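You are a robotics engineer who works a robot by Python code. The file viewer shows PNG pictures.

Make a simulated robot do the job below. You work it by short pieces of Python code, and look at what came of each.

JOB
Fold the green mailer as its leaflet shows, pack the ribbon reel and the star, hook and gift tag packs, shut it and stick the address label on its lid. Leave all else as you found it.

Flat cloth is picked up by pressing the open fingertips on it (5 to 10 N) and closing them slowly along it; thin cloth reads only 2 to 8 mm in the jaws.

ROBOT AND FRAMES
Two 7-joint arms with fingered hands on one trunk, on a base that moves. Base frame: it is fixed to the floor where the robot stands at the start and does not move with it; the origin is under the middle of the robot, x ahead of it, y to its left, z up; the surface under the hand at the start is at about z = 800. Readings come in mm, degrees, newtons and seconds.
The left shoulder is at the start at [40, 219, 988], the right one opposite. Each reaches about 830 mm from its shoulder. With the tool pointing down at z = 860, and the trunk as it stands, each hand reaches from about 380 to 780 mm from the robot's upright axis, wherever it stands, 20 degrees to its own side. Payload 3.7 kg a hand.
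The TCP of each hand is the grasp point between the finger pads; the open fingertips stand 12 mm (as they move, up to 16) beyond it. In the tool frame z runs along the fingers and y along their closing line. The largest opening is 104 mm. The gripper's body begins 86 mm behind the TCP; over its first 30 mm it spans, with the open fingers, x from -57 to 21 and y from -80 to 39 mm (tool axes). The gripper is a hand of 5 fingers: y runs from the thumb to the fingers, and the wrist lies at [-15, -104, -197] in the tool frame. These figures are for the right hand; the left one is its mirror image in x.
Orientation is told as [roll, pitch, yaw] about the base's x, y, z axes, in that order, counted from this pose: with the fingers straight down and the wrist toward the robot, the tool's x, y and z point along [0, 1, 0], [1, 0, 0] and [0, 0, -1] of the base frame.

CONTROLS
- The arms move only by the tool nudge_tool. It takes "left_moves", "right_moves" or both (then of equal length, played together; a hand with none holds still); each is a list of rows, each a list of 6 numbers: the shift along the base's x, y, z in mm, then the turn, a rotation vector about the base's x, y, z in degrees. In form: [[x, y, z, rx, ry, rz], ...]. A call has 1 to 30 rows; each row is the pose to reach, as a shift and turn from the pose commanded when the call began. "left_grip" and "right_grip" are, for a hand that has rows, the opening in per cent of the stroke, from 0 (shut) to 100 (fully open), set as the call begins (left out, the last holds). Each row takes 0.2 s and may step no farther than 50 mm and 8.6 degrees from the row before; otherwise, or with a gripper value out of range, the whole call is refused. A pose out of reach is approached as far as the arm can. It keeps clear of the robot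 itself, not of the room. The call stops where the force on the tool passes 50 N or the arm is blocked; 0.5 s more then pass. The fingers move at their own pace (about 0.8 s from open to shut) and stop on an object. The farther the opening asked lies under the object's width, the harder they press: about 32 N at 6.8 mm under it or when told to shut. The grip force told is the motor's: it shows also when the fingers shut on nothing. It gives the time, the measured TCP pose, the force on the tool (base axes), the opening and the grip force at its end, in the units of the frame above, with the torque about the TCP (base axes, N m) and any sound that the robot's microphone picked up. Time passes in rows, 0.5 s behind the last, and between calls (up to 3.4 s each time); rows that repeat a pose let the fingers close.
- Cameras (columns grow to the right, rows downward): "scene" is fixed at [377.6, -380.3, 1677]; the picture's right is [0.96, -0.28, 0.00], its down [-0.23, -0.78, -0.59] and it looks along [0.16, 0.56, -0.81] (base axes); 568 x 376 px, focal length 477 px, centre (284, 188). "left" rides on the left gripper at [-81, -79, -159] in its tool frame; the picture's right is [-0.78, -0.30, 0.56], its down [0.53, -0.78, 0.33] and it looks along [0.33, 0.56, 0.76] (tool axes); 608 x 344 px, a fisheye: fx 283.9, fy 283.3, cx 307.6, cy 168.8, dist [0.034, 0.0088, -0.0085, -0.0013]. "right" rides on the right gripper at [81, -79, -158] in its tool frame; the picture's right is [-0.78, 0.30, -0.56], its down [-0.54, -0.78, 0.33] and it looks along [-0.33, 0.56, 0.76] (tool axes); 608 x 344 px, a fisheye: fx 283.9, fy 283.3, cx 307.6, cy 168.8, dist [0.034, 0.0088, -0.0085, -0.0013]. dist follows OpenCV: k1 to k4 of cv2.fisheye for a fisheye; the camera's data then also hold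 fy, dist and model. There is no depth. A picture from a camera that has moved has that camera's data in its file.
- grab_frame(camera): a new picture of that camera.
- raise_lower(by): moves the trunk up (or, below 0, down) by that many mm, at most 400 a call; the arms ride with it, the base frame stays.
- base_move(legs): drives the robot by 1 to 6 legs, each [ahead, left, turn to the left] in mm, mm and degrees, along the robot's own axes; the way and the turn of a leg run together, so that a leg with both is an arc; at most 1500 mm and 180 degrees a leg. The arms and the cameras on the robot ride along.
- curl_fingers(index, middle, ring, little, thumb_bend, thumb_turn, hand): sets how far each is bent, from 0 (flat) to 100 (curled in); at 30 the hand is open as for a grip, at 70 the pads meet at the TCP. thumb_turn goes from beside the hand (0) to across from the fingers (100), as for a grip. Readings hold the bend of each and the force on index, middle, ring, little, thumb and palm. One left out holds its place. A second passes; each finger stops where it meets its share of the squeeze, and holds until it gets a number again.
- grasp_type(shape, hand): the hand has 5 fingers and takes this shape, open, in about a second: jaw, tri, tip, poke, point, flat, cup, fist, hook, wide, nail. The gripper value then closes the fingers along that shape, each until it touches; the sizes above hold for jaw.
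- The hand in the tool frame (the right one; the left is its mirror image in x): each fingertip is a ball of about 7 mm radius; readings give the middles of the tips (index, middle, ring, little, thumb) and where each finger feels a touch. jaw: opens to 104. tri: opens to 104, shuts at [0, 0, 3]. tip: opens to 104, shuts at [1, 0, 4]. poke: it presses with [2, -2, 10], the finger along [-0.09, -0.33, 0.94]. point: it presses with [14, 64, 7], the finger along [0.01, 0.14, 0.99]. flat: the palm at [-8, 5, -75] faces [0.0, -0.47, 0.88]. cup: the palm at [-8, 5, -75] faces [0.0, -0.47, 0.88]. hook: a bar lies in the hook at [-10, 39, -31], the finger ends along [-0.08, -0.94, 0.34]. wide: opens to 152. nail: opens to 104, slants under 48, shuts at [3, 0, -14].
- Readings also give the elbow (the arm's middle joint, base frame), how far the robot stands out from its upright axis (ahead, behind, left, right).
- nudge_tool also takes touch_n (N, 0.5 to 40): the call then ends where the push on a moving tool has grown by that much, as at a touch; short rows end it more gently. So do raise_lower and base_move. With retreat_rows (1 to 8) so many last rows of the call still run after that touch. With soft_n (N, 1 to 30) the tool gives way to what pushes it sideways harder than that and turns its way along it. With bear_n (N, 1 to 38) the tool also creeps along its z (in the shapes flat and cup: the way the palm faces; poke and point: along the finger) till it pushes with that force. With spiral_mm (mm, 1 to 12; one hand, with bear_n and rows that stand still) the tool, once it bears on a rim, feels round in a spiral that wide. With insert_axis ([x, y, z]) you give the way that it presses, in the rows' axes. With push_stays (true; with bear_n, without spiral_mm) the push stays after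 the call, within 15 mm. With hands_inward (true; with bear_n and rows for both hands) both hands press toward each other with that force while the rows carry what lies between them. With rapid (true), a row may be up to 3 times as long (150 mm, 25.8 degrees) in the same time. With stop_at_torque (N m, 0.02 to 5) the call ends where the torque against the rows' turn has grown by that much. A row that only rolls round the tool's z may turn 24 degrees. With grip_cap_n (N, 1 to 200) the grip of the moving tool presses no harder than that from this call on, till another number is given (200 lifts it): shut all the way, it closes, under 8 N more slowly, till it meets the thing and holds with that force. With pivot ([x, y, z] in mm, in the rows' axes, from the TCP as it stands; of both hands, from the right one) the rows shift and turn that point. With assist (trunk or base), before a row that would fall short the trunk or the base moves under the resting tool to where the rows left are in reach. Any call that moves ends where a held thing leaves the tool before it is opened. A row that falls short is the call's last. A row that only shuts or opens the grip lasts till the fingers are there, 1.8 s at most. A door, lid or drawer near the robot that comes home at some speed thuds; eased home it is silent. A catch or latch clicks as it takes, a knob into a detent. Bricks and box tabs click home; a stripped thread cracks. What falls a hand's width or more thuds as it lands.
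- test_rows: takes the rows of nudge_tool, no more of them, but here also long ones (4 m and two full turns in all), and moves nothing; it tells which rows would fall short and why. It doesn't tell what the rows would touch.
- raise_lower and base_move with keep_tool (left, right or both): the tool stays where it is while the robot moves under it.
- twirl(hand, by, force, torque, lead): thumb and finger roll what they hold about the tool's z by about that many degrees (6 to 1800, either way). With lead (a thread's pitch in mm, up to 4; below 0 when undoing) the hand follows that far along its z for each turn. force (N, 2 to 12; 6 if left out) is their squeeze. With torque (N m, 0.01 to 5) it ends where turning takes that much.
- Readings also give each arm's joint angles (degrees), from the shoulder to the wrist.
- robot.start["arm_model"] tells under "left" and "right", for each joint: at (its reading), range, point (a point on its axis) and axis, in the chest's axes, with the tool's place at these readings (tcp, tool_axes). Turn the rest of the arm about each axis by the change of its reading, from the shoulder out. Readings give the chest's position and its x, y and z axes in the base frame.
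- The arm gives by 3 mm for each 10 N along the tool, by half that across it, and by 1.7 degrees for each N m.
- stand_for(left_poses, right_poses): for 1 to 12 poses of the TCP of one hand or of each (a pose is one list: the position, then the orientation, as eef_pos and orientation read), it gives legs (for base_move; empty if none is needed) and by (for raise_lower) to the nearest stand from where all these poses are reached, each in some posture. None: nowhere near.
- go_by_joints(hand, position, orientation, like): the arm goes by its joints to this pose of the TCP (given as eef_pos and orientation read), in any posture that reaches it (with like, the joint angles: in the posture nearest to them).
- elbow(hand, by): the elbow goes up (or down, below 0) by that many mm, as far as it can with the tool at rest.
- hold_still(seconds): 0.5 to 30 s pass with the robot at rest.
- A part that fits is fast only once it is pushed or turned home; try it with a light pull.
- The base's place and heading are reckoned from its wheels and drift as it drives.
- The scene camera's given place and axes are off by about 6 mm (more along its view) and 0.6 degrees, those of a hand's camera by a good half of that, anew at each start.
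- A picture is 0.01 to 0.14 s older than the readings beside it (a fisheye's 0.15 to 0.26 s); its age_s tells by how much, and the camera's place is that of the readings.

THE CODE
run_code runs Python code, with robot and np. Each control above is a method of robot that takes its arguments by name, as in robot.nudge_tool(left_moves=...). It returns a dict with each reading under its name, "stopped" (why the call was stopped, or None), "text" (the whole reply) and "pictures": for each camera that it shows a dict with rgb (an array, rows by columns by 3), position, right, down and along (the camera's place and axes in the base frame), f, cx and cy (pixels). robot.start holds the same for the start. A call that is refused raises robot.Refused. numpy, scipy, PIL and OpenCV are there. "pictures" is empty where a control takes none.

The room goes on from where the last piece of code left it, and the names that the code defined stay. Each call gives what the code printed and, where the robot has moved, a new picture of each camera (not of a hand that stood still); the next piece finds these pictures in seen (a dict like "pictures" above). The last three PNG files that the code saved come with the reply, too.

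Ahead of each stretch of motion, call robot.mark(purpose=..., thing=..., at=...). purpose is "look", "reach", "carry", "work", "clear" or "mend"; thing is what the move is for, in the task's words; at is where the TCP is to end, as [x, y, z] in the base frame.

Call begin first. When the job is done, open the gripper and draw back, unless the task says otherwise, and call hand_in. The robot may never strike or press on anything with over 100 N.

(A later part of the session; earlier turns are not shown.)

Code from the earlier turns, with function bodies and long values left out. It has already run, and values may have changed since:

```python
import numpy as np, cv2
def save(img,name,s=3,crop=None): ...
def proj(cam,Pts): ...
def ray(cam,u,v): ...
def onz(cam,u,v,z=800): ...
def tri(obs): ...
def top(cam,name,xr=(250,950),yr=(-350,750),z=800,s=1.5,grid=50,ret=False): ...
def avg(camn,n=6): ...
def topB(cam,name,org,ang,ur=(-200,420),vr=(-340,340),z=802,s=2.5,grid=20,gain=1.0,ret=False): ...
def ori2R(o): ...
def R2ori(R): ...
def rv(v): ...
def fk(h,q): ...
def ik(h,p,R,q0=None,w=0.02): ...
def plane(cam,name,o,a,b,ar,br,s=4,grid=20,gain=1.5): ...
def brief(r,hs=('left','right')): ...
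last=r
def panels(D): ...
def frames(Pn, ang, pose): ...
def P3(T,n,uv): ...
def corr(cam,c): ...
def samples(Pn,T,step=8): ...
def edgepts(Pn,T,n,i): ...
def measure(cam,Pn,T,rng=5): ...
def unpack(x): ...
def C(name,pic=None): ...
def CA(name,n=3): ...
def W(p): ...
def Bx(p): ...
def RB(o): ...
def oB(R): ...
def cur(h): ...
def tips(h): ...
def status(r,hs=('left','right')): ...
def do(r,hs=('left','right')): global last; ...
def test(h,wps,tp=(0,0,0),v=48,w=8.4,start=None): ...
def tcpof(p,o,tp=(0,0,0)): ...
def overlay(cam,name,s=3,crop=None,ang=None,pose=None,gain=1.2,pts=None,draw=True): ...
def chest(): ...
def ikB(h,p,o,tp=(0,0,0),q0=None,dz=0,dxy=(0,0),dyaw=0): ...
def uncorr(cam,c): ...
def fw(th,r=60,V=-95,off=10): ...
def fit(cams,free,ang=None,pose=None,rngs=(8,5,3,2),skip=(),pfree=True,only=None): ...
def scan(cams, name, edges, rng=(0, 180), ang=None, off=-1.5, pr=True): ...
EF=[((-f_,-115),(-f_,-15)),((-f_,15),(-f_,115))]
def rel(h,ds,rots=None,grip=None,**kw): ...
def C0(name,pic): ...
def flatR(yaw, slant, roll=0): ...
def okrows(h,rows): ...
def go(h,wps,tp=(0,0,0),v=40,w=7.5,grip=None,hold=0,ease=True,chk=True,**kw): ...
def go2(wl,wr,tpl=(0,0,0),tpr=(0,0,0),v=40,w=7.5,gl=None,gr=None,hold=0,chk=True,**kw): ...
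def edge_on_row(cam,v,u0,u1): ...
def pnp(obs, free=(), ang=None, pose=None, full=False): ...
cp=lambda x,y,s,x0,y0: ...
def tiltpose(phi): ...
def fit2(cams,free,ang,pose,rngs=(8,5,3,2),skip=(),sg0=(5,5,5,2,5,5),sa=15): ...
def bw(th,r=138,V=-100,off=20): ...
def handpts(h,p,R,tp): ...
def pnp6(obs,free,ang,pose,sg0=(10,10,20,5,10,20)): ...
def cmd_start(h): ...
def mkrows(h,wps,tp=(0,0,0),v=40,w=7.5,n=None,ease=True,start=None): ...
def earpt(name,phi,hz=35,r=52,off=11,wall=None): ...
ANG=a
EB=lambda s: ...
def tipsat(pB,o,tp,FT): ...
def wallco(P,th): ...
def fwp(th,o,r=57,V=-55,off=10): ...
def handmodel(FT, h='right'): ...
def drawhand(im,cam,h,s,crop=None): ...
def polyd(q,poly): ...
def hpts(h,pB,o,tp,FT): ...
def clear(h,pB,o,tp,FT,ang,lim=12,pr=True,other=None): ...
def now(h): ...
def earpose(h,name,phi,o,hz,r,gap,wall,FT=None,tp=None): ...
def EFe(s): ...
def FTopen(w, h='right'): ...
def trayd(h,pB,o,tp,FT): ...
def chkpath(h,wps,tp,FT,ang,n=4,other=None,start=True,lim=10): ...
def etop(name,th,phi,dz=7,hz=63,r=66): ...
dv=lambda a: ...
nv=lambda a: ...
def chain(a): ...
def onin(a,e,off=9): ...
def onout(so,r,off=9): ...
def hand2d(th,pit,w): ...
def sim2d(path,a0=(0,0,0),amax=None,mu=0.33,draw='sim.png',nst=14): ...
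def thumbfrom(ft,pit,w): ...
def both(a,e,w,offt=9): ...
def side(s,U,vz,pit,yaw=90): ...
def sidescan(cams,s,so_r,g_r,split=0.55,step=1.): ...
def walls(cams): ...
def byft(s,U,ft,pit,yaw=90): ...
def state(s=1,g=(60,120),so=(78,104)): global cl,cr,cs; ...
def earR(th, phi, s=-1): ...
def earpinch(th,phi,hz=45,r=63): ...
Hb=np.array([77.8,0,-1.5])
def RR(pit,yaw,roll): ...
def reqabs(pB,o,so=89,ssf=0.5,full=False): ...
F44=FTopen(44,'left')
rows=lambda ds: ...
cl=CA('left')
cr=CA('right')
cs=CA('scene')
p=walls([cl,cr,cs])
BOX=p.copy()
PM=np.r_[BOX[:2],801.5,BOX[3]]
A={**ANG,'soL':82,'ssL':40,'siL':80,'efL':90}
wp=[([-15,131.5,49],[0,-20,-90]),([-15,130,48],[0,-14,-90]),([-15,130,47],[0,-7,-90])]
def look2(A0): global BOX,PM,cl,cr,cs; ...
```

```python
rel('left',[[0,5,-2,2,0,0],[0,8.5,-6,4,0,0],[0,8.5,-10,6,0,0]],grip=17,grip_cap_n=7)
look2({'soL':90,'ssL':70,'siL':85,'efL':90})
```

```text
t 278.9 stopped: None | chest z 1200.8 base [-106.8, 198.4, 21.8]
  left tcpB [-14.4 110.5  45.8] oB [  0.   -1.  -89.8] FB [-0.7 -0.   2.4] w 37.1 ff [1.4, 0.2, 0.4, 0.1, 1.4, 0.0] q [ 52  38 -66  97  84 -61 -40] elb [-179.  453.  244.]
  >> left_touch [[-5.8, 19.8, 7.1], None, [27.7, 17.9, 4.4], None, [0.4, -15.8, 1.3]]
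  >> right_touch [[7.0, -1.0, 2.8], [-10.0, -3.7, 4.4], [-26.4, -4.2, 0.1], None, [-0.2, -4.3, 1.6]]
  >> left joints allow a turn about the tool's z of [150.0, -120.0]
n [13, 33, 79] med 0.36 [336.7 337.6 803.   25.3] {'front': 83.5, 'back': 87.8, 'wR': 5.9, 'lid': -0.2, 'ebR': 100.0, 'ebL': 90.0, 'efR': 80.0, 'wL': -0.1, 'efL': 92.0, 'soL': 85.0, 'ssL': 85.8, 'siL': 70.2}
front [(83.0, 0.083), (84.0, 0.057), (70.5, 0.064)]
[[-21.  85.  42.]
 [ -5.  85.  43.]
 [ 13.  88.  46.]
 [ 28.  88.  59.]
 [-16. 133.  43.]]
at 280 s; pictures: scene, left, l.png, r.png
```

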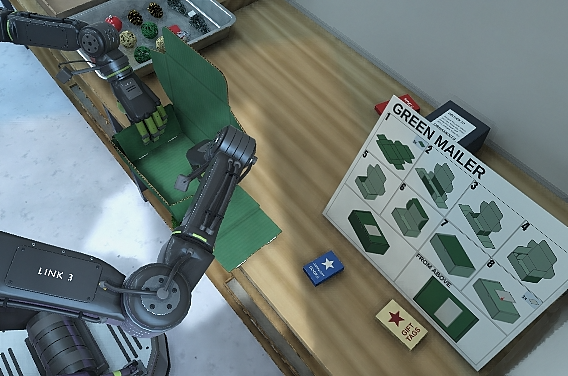

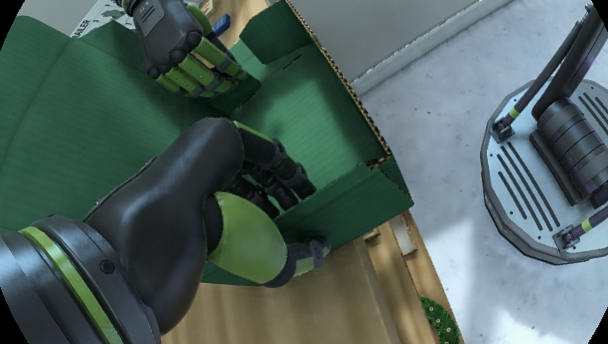

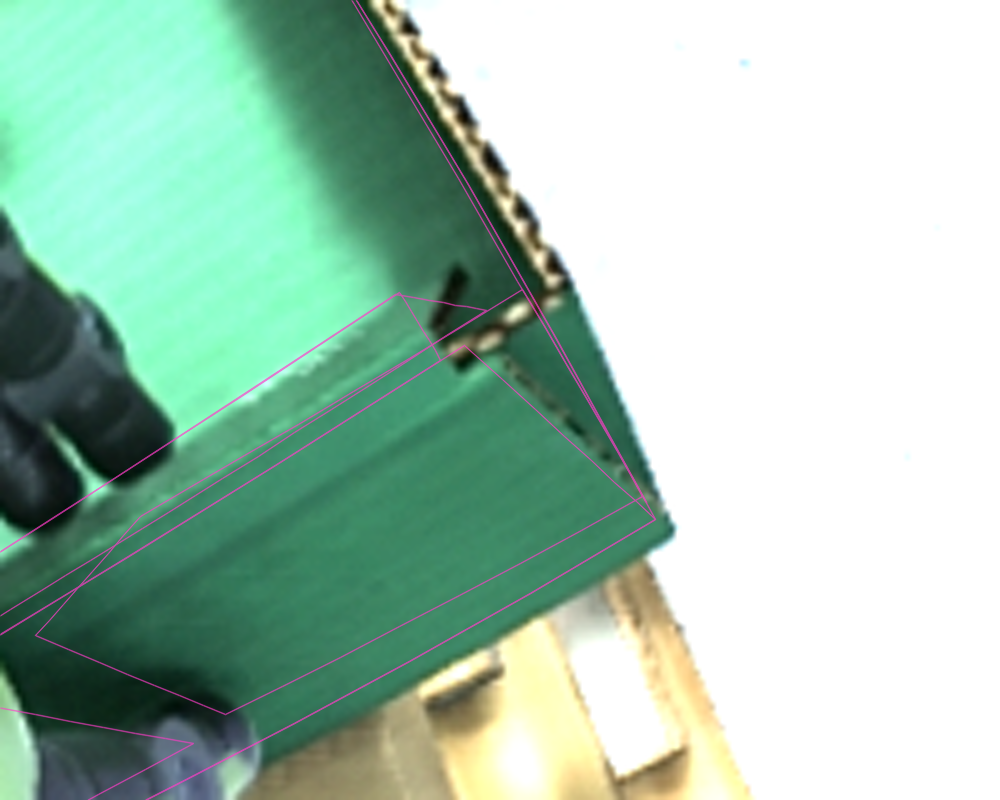

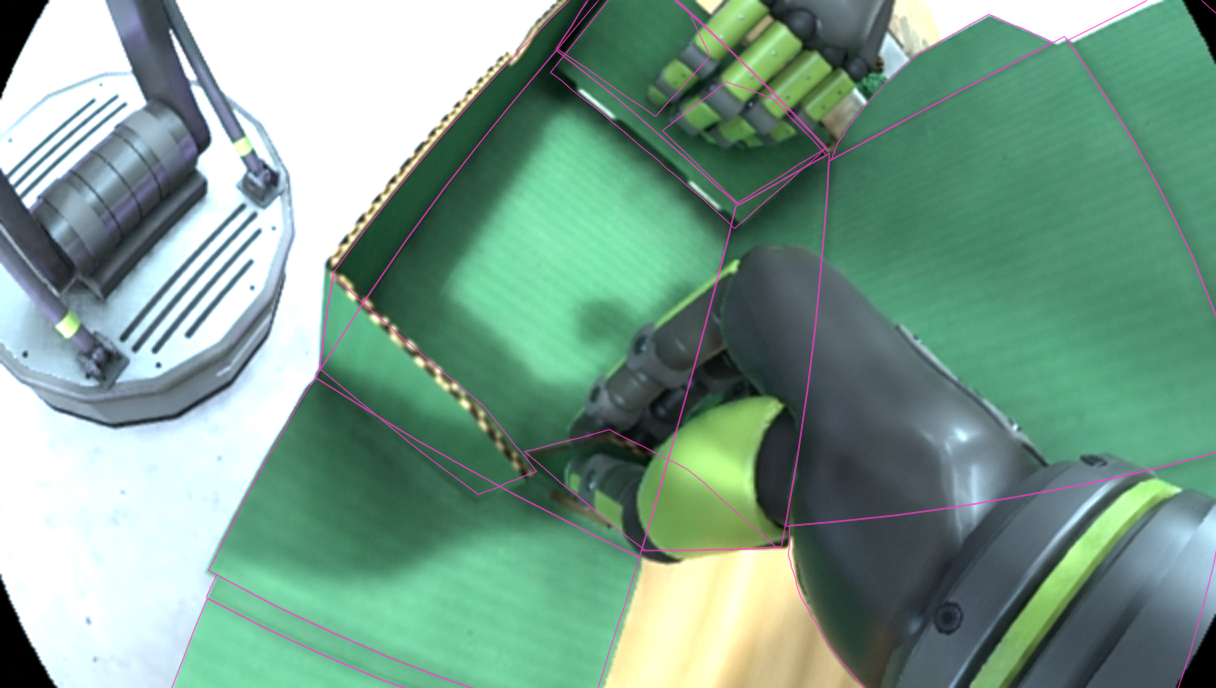

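```python
print(last['left_gripper_width'])
r=rel('left',[[0,min(6.3,0.6*(i+1)),-min(8,1.0*(i+1)),0,0,0] for i in range(14)],grip=3,grip_cap_n=7.5)
print(r['text'][-600:])
look2({'soL':90,'ssL':80,'siL':95,'efL':90})
```

```text
37.1
t 282.8 stopped: None | chest z 1200.6 base [-106.8, 198.4, 21.8]
  left tcpB [-15.6 114.3  42.1] oB [  0.2  -1.1 -89.6] FB [-0.9 -1.1  6.9] w 26.3 ff [3.8, 2.1, 0.6, 0.1, 3.9, 0.0] q [ 51  39 -66  97  84 -60 -41] elb [-186.  457.  246.]
  >> left_mean force [0.79, -1.43, 5.86]
  >> left_touch [[-5.8, 14.2, 5.7], [11.2, 15.0, 5.0], [28.2, 12.9, 1.6], None, [0.4, -10.6, 2.3]]
  >> right_mean force [0.07, -0.1, 0.25]
  >> right_touch [[6.9, -0.9, 2.7], [-10.2, -2.7, 4.3], [-26.1, -4.6, -0.4], None, [-0.3, -4.9, 1.6]]
  >> left joints allow a turn about the tool's z of [150.0, -120.0]
], [-11.0, 1.8, 3.2], [-27.3, -0.2, -0.8], [-42.1, 1.9, -12.7], [0.7, -8.6, 1.7]]
right_touch: [[6.9, -0.9, 2.7], [-10.2, -2.7, 4.3], [-26.1, -4.6, -0.4], -, [-0.3, -4.9, 1.6]]
right_joint angles: [51.4, 38.1, -57.9, 83.7, 90.6, -71.2, -62.6]
right_elbow: [277.3, -78.5, 1048.5]
left joints allow a turn about the tool's z of: [150.0, -120.0]
trunk travel left (down, up): [-438.0, 33.0]
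robot x, y, heading: [-106.8, 198.4, 21.8]
stands out: [548.0, 316.0, 479.0, 481.0]
chest position: [-104.1, 202.1, 1200.6]
chest axes: [[0.9289, 0.3703, -0.002], [-0.3703, 0.9289, 0.0005], [0.0021, 0.0002, 1.0]]
n [12, 35, 81] med 0.3 [335.6 337.3 803.   25.5] {'front': 84.0, 'back': 87.6, 'wR': 5.9, 'lid': -0.2, 'ebR': 100.0, 'ebL': 90.0, 'efR': 80.0, 'wL': -0.1, 'efL': 92.0, 'soL': 85.0, 'ssL': 85.8, 'siL': 70.2}
front [(83.5, 0.076), (83.5, 0.059), (70.5, 0.068)]
[[-20.  96.  40.]
 [ -3.  95.  40.]
 [ 13.  94.  42.]
 [ 29.  96.  55.]
 [-14. 130.  40.]]
at 283 s; pictures: scene, left, l.png, r.png
```

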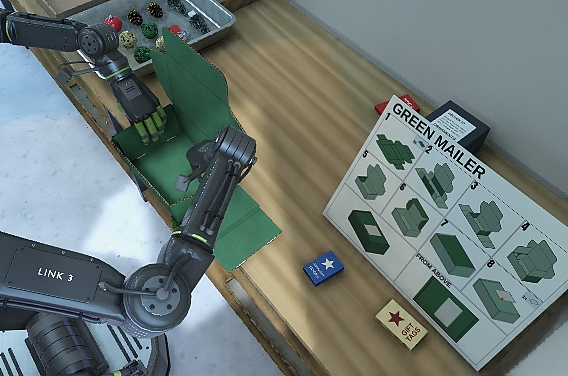

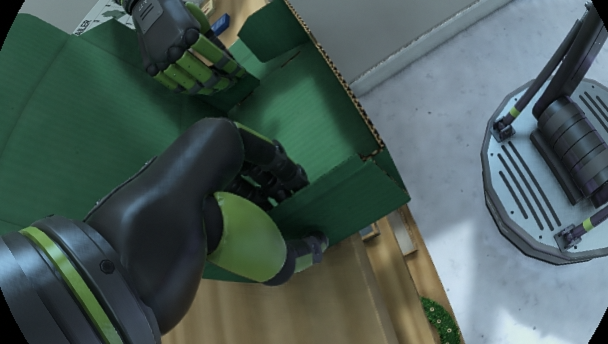

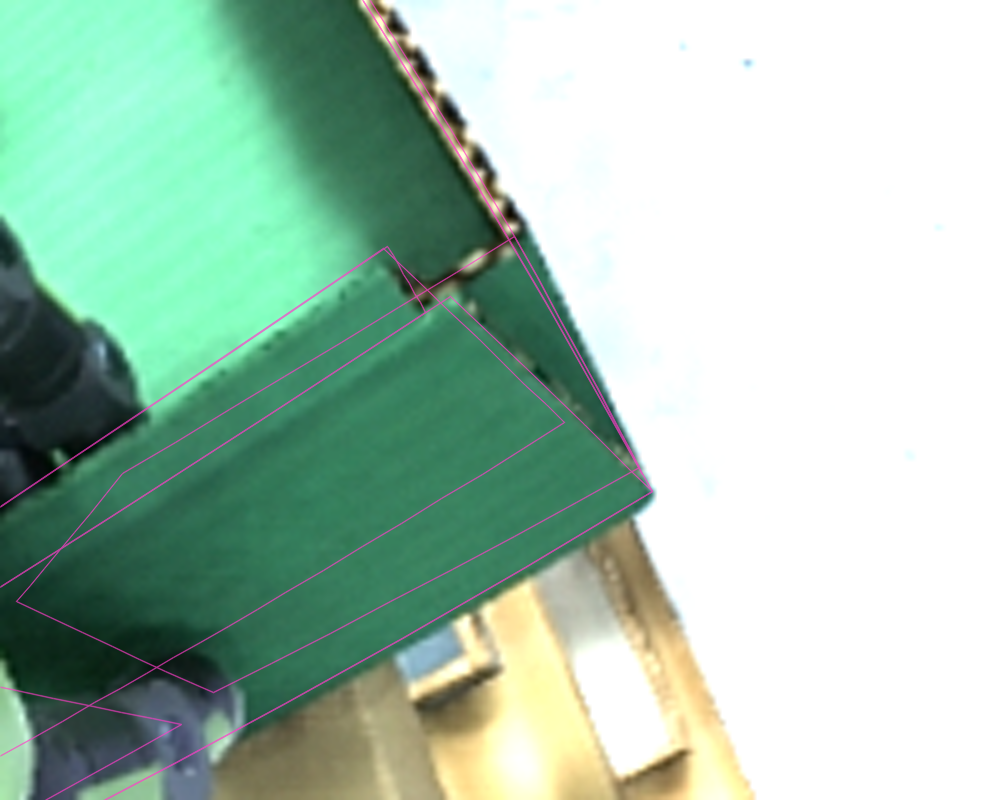

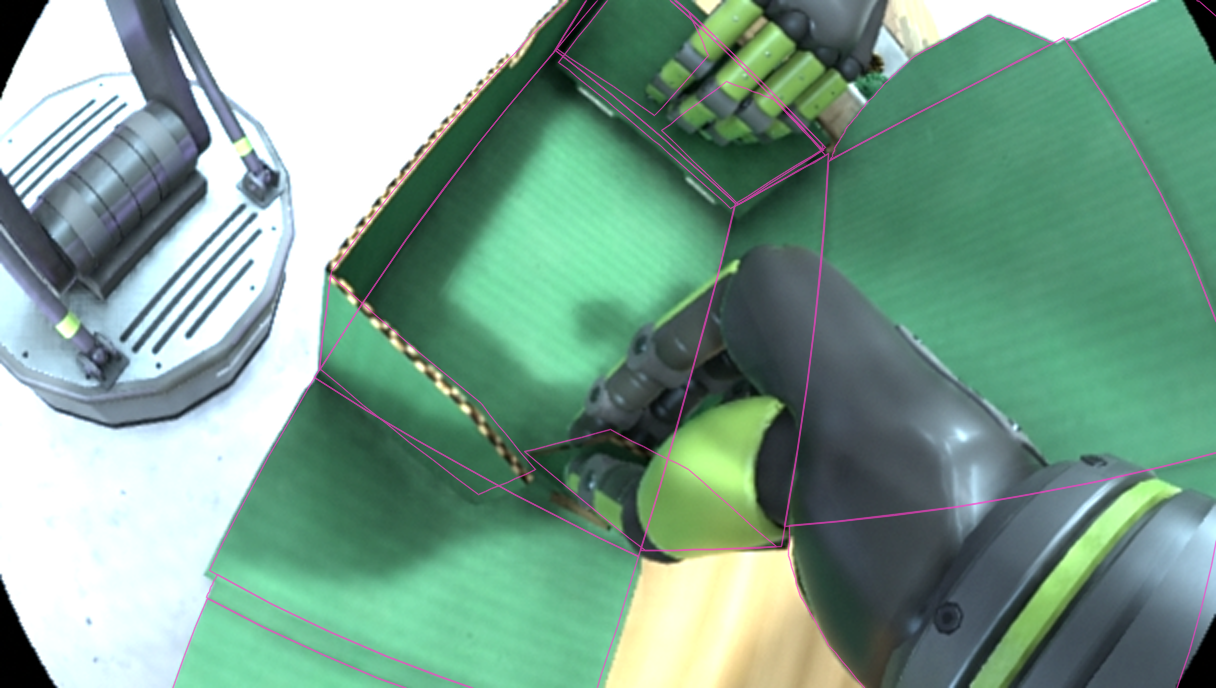

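```python
r=rel('left',[[0,0,0]]*5,grip=2,grip_cap_n=22)
print([l for l in r['text'].split('\n') if 'sound' in l.lower() or 'click' in l.lower() or 'grip' in l.lower()])
look2({'soL':90,'ssL':85,'siL':95,'efL':90})
```

```text
t 284.0 stopped: None | chest z 1201.5 base [-106.8, 198.4, 21.8]
  left tcpB [-14.2 115.7  40.9] oB [  0.2  -1.  -89.7] FB [-0.3  1.6  5.5] w 21.5 ff [10.0, 5.0, 1.5, 0.1, 17.6, 0.0] q [ 51  39 -66  96  84 -60 -41] elb [-185.  456.  244.]
  >> left_mean force [-0.21, -0.21, 5.21]
  >> left_touch [[-6.5, 13.1, 4.1], [10.2, 13.5, 5.4], [27.0, 11.8, 1.2], None, [-0.1, -7.2, 1.0]]
  >> right_mean force [0.07, -0.18, 0.14]
  >> right_touch [[7.6, -0.8, 3.2], [-10.2, -2.9, 4.2], [-26.3, -5.6, -0.4], None, [-0.3, -5.0, 1.7]]
  >> left joints allow a turn about the tool's z of [150.0, -120.0]
['left_gripper_width: 21.5', 'left_gripper_force: 21.9', 'right_gripper_width: 0.1', 'right_gripper_force: 25.1']
n [16, 37, 83] med 0.29 [335.8 337.1 803.   25.5] {'front': 83.5, 'back': 87.7, 'wR': 5.9, 'lid': -0.2, 'ebR': 100.0, 'ebL': 90.0, 'efR': 80.0, 'wL': -0.1, 'efL': 92.0, 'soL': 85.0, 'ssL': 85.8, 'siL': 70.2}
front [(84.0, 0.079), (84.5, 0.06), (84.0, 0.064)]
[[-20.  99.  38.]
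 [ -3.  99.  38.]
 [ 12.  98.  42.]
 [ 28. 101.  53.]
 [-15. 129.  39.]]
at 284 s; pictures: scene, left, l.png, r.png
```

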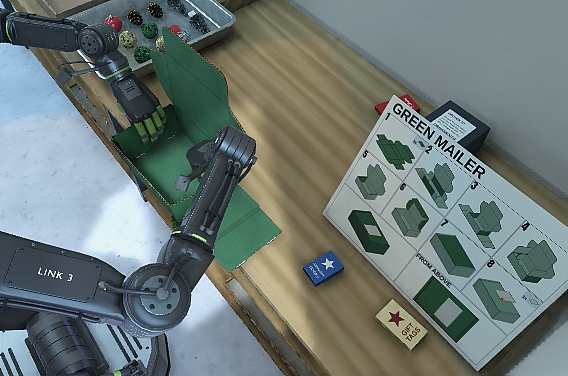

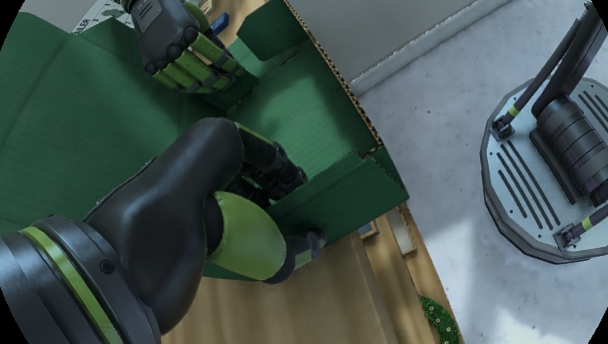

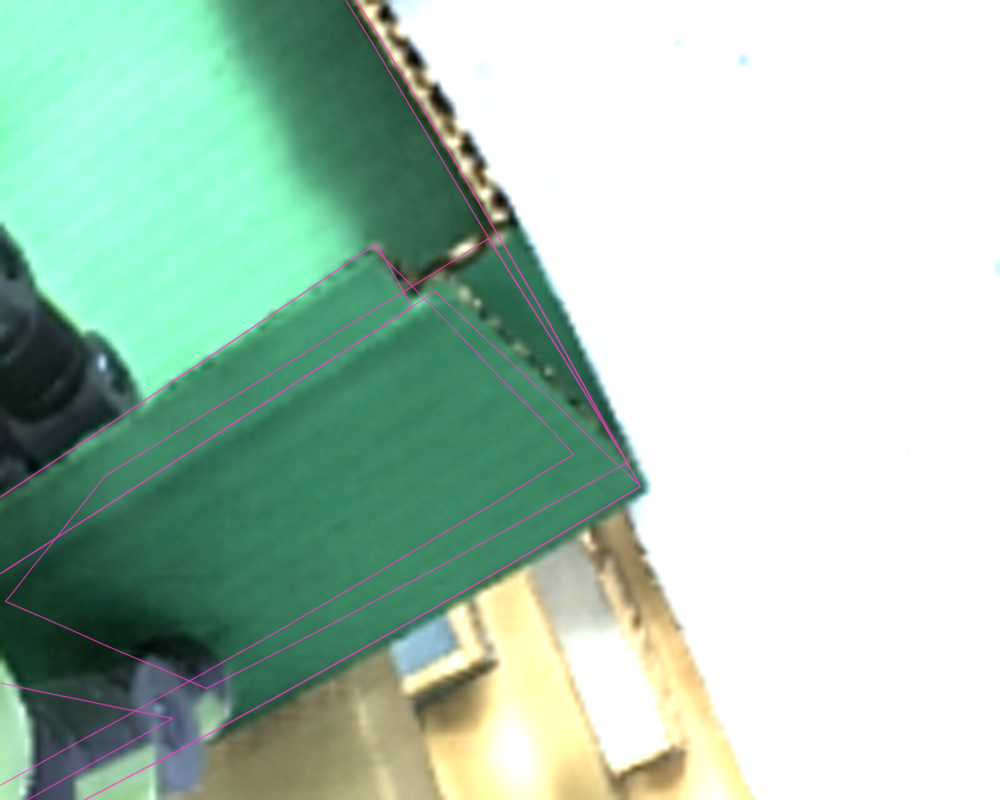

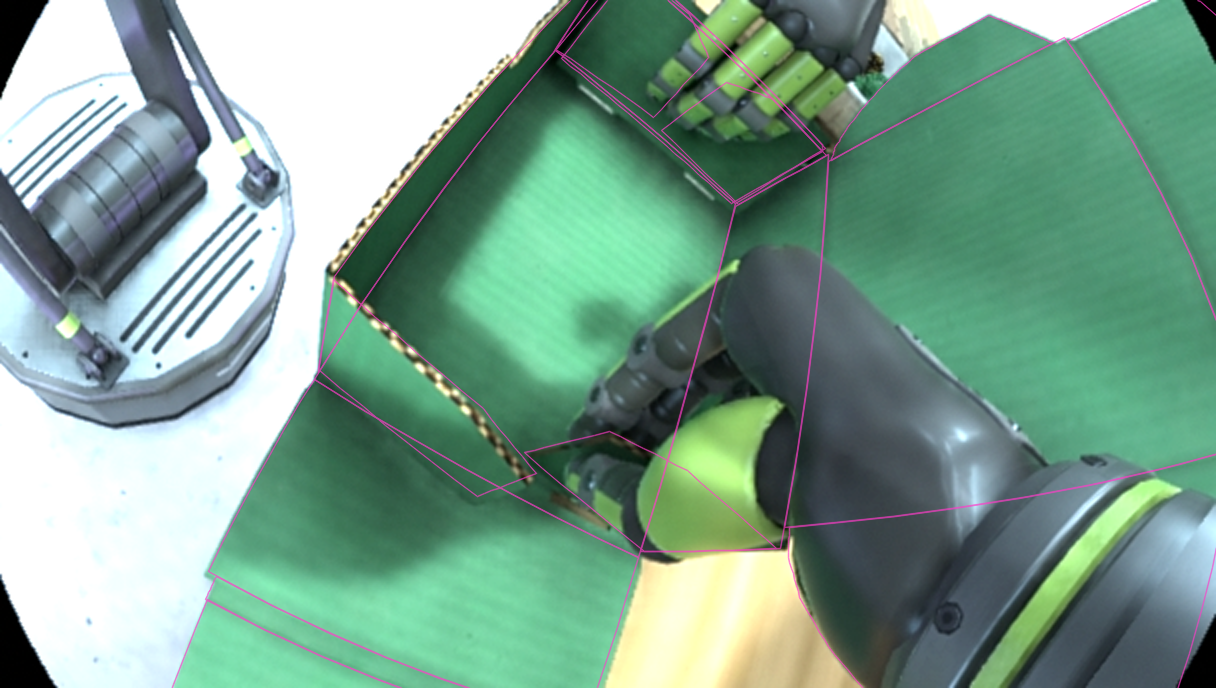

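```python
cr=CA('right',6); cs=CA('scene',6)
pts=W(np.array([[u,v,0] for u in (-52,-28,28,52) for v in (100,114)]))
overlay(cr,'r.png',s=10,gain=3.0,crop=(270,20,390,120),draw=False,pts=pts)
overlay(cs,'s.png',s=12,gain=2.4,crop=(115,95,195,175),draw=False,pts=pts)
overlay(cl,'l.png',s=12,gain=3,crop=(335,125,405,195),draw=False)
```

```text
at 284 s; pictures: r.png, s.png, l.png
```

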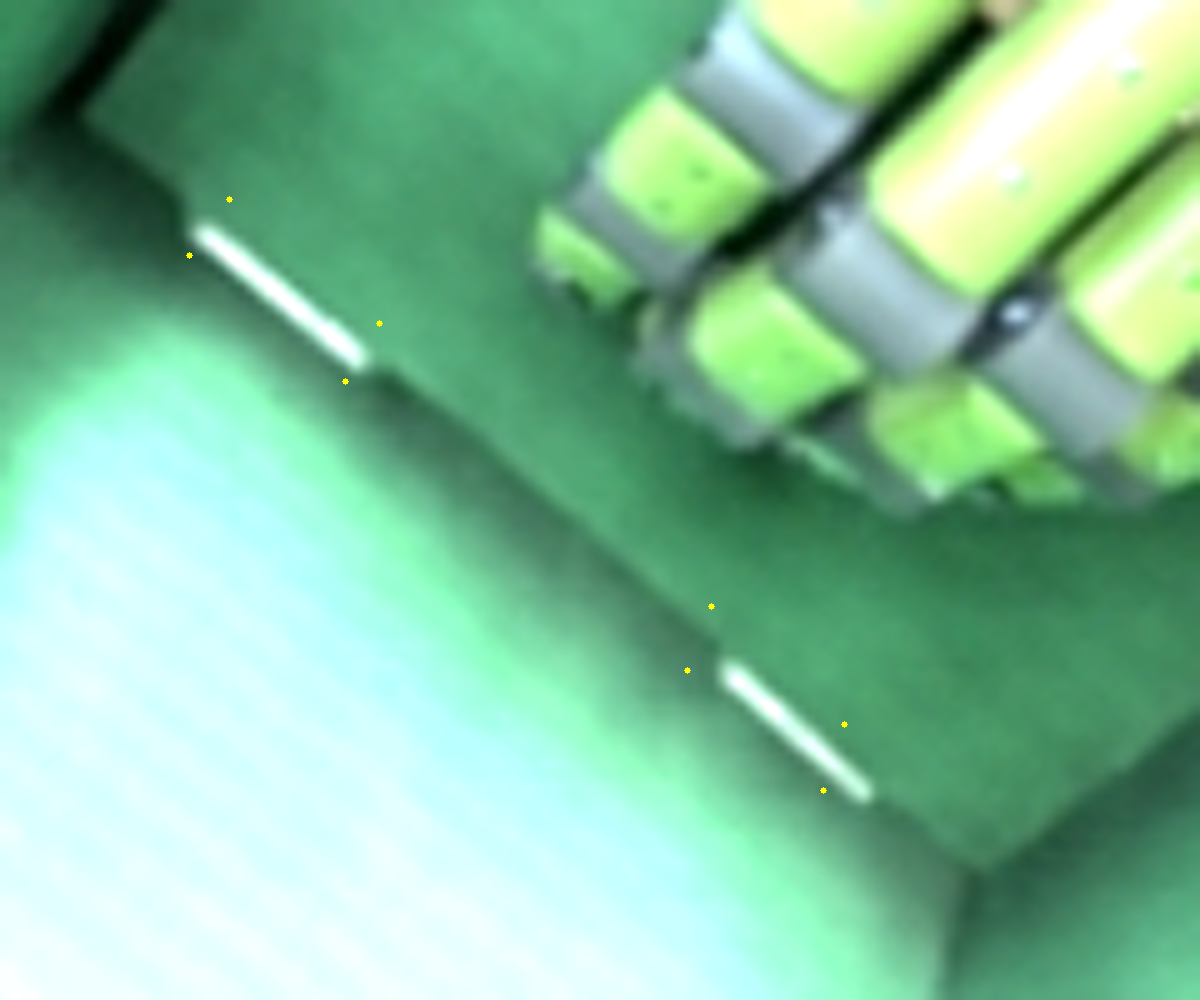

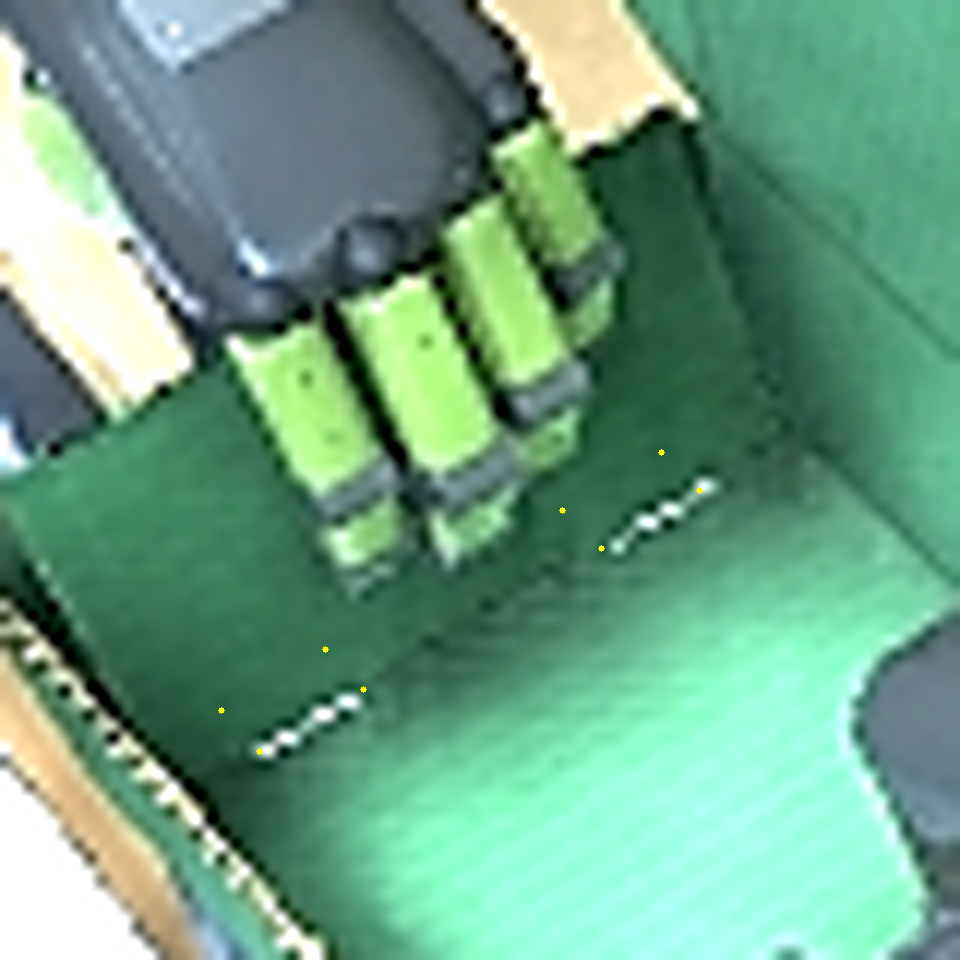

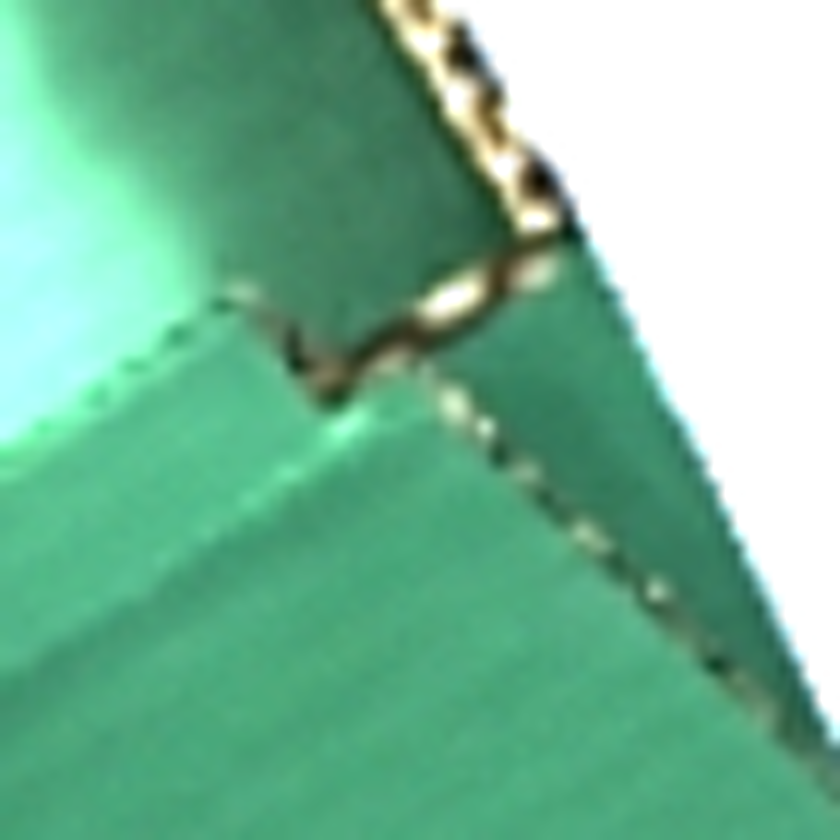

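```python
ANG.update(front=84,efR=79,soL=90,ssL=67,siL=103,efL=90)
print(scan([cr],'efR',EFe(-1),(60,100)))
pF=np.array(earpt('efR',81,45,55,1.5,84)); print(pF)
LH=now('left')
wp=[([12,-125,47],[0,0,90]),(pF,[-2,0,88])]
chkpath('right',wp[1:],(0,0,0),FTopen(30),{'ebR':82},other=LH,lim=10,start=False); clear('right',*wp[1],(0,0,0),FTopen(30),{'ebR':82},other=LH,lim=15)
robot.mark(purpose='reach',thing='right front ear (to press the front wall upright)',at=tcpof(*wp[-1]))
rel('right',[[0,-1,0],[0,-6,0]],grip=20)
go('right',wp,v=14,w=5)
cr=CA('right'); overlay(cr,'r.png',s=2,gain=1.7); print(tips('right').round())
```

```text
efR [(78.0, 0.134)]
[(78.0, 0.134)]
[ -28.7 -127.8   50.4]
[ -29 -128   50] [-2  0 88] {'efR': (12, 'T3', 'out', [-117, -176]), 'ebR': (14, 'L3', 'in', [138, -181])}
t 285.7 stopped: None | chest z 1201.5 base [-106.8, 198.4, 21.8]
  right tcpB [  16.6 -108.6   46.4] oB [-2.4  0.6 90. ] FB [-0.3 -0.6  0.7] w 32.6 ff [0.0, 0.0, 0.0, 0.0, 0.2, 0.1] q [ 51  39 -58  84  91 -72 -63] elb [-237. -352.  246.]
  >> left_touch [[-6.3, 12.6, 4.0], [10.1, 12.9, 5.0], [27.3, 11.7, 1.3], None, [0.3, -7.8, 0.9]]
  >> right joints allow a turn about the tool's z of [160.0, -130.0]
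t 287.7 stopped: None | chest z 1201.5 base [-106.8, 198.4, 21.8]
  right tcpB [ -29.6 -128.6   50.6] oB [-2.1 -0.2 88. ] FB [-0.5 -0.4  0.3] w 32.0 ff [0.1, 0.1, 0.0, 0.0, 0.0, 0.0] q [ 46  47 -55  96  92 -69 -59] elb [-278. -388.  247.]
  >> left_touch [[-6.1, 13.9, 3.4], [11.3, 12.4, 4.5], [26.9, 11.4, 0.5], None, [-1.3, -7.5, 0.3]]
  >> right joints allow a turn about the tool's z of [130.0, -140.0]
[[ -34. -106.   46.]
 [ -18. -107.   47.]
 [  -1. -107.   52.]
 [  13. -106.   65.]
 [ -30. -153.   48.]]
at 288 s; pictures: scene, right, r.png
```

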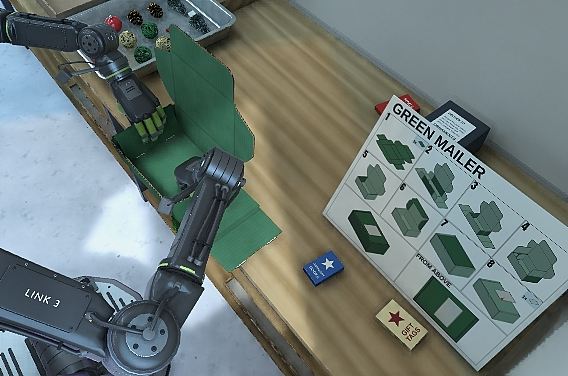

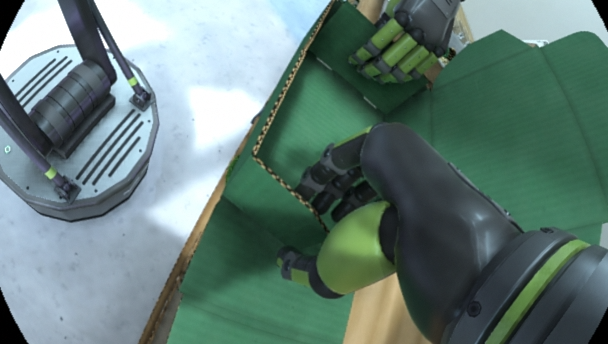

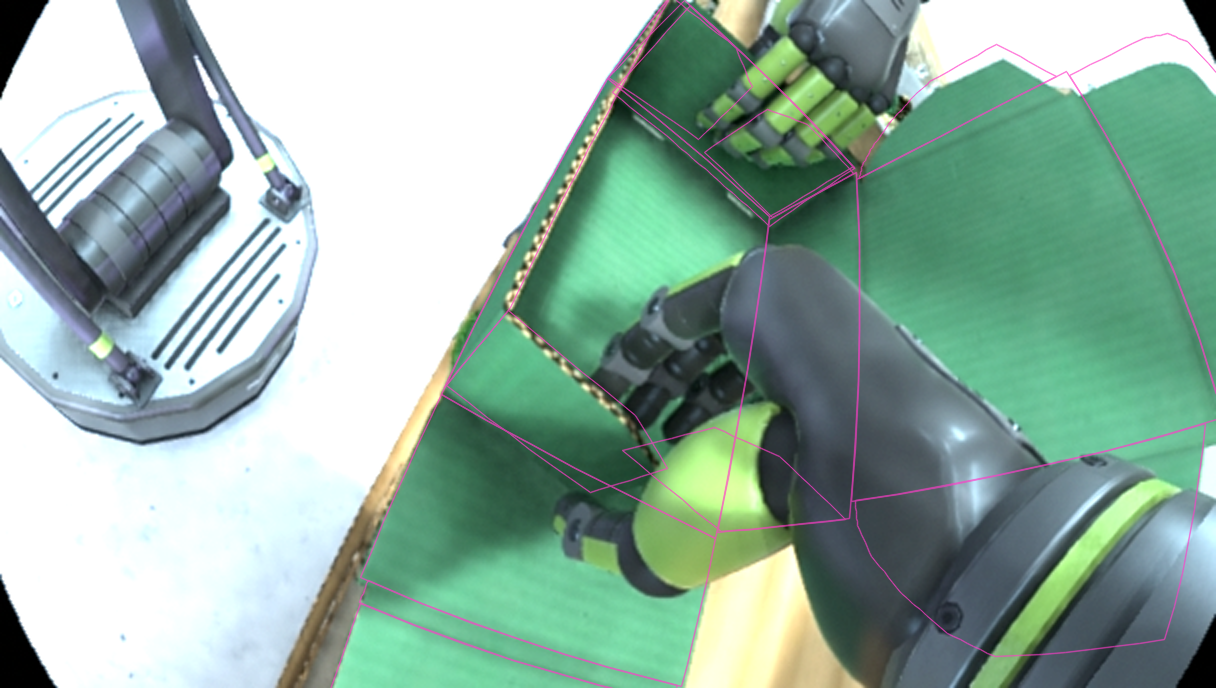

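```python
cl=CA('left'); cs=CA('scene'); ANG['back']=83; p=walls([cl,cr,cs]); BOX=p.copy(); ANG['front']=84
thb=ANG['back']
def earpinch(th,phi,hz=45,r=61): return (earpt('ebR',phi,hz,r,1.5,th),rv([0,86-th,0])@ori2R([0,0,91]))
p0,R0=earpinch(thb,86); print(np.round(p0,1),R2ori(R0))
robot.mark(purpose='mend',thing='right back ear (to hold the back wall upright again)',at=tcpof(p0,R0))
go('right',[(p0,R0)],v=14,w=5)
rel('right',[[0,0,0]]*3,grip=0,grip_cap_n=25)
pr_,Rr_=cur('right'); pB=Bx(pr_); Rb_=rv([0,0,-BOX[3]])@Rr_
wp=[(Hb+rv([0,-d,0])@(pB-Hb),rv([0,-d,0])@Rb_) for d in np.linspace(0,88.7-thb,3)[1:]]
go('right',wp,v=4,w=3,touch_n=8)
cl=CA('left'); cr=CA('right'); cs=CA('scene'); ANG['back']=88; p=walls([cl,cr,cs]); BOX=p.copy(); ANG['front']=scan([cr],'front',EF,(78,100),pr=False)[0][0]
overlay(cr,'r.png',s=2,gain=1.7)
```

```text
n [28, 33, 99] med 0.24 [335.5 336.6 803.   25.5] {'front': 84.0, 'back': 84.2, 'wR': 5.9, 'lid': -0.2, 'ebR': 100.0, 'ebL': 90.0, 'efR': 79.0, 'wL': -0.1, 'efL': 90.0, 'soL': 90.0, 'ssL': 67.0, 'siL': 103.0}
front [(84.0, 0.078), (84.5, 0.243), (71.5, 0.064)]
[  21.9 -123.4   50.9] [ 1.8 -0.  91. ]
t 289.2 stopped: None | chest z 1201.5 base [-106.8, 198.4, 21.8]
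  right tcpB [  21.1 -121.    49.9] oB [ 1.6  0.1 91.3] FB [-0.7 -0.3 -0.8] w 32.0 ff [0.0, 0.1, 0.0, 0.0, 0.0, 0.0] q [ 53  37 -56  77  94 -77 -67] elb [-224. -343.  251.]
  >> left_touch [[-6.0, 12.7, 3.5], [11.4, 11.9, 3.6], [26.5, 10.3, 0.9], None, [-0.4, -8.7, 0.8]]
  >> right joints allow a turn about the tool's z of [210.0, -110.0]
t 291.1 stopped: None | chest z 1201.5 base [-106.8, 198.4, 21.8]
  right tcpB [  22.1 -119.7   49.2] oB [ 1.6 -0.1 91.8] FB [-0.5  2.8 -0.6] w 0.7 ff [11.1, 6.4, 4.1, 2.6, 20.6, 0.1] q [ 53  36 -56  77  94 -78 -67] elb [-224. -343.  251.]
  >> left_mean force [0.12, -0.1, 5.06]
  >> left_touch [[-6.3, 12.0, 3.6], [11.5, 12.8, 4.3], [27.8, 10.7, 0.4], None, [-0.2, -8.2, 1.4]]
  >> right_mean force [-0.41, 0.6, -0.05]
  >> right_touch [[8.1, -2.2, 3.3], [-10.9, 0.6, 2.8], [-28.1, 0.8, -0.7], [-43.4, 2.5, -11.2], [1.1, -4.9, 2.0]]
  >> right joints allow a turn about the tool's z of [210.0, -110.0]
t 291.9 stopped: None | chest z 1201.5 base [-106.8, 198.4, 21.8]
  right tcpB [  17.  -121.1   46.9] oB [-2.5  0.2 91.7] FB [-0.1  4.2 -0.7] w 0.2 ff [12.2, 6.5, 4.2, 2.7, 21.9, 0.0] q [ 51  39 -56  82  92 -74 -67] elb [-238. -357.  243.]
  >> left_touch [[-8.2, 12.5, 3.5], [10.5, 11.5, 4.4], [26.8, 11.3, 1.2], None, [-1.1, -7.6, 2.3]]
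  >> right_touch [[8.4, -1.5, 2.7], [-10.7, -0.3, 3.4], [-27.8, 1.0, -0.1], [-42.3, 1.8, -11.9], [1.3, -3.8, 2.4]]
  >> right joints allow a turn about the tool's z of [150.0, -120.0]
n [24, 49, 80] med 0.33 [335.3 335.4 803.   25.3] {'front': 84.0, 'back': 86.8, 'wR': 5.9, 'lid': -0.2, 'ebR': 100.0, 'ebL': 90.0, 'efR': 79.0, 'wL': -0.1, 'efL': 90.0, 'soL': 90.0, 'ssL': 67.0, 'siL': 103.0}
front [(84.0, 0.075), (83.0, 0.056), (70.5, 0.061)]
at 292 s; pictures: scene, right, r.png
```

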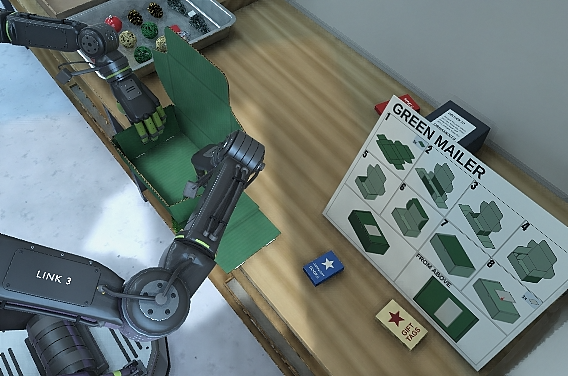

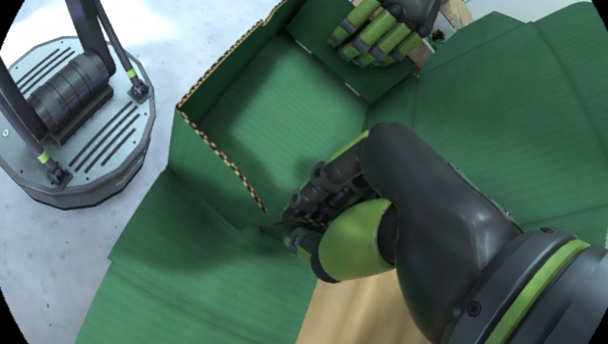

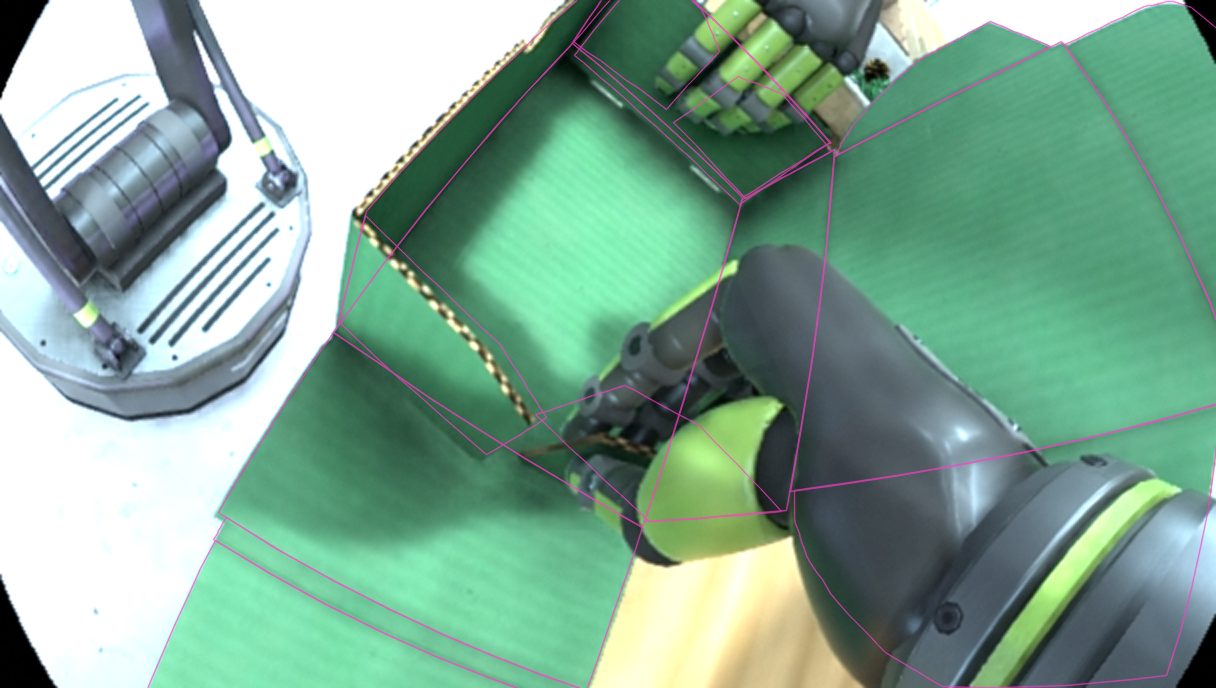

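```python
cl=CA('left'); cr=CA('right'); cs=CA('scene')
save(cl['rgb'],'l.png',s=2); save(cr['rgb'],'r.png',s=2); save(cs['rgb'],'s.png',s=2)
status(last,('left','right')); print(tips('left').round()); print(tips('right').round())
```

```text
t 291.9 stopped: None | chest z 1201.5 base [-106.8, 198.4, 21.8]
  left tcpB [-13.9 116.4  39.9] oB [  0.2  -1.  -89.6] FB [ 1.3 -1.4  4.4] w 20.0 ff [10.3, 5.7, 1.4, 0.2, 16.6, 0.0] q [ 51  39 -66  96  84 -60 -41] elb [-185.  454.  243.]
  right tcpB [  18.1 -120.    46.9] oB [-2.5  0.2 91.9] FB [-0.1  4.2 -0.7] w 0.2 ff [12.2, 6.5, 4.2, 2.7, 21.9, 0.0] q [ 51  39 -56  82  92 -74 -67] elb [-237. -357.  243.]
  >> left_touch [[-8.2, 12.5, 3.5], [10.5, 11.5, 4.4], [26.8, 11.3, 1.2], None, [-1.1, -7.6, 2.3]]
  >> right_touch [[8.4, -1.5, 2.7], [-10.7, -0.3, 3.4], [-27.8, 1.0, -0.1], [-42.3, 1.8, -11.9], [1.3, -3.8, 2.4]]
  >> right joints allow a turn about the tool's z of [150.0, -120.0]
[[-20. 100.  38.]
 [ -3.  99.  37.]
 [ 13.  99.  41.]
 [ 29. 103.  52.]
 [-15. 129.  38.]]
[[  10. -119.   43.]
 [  29. -115.   44.]
 [  46. -113.   48.]
 [  60. -112.   60.]
 [  18. -129.   45.]]
at 292 s; pictures: l.png, r.png, s.png
```

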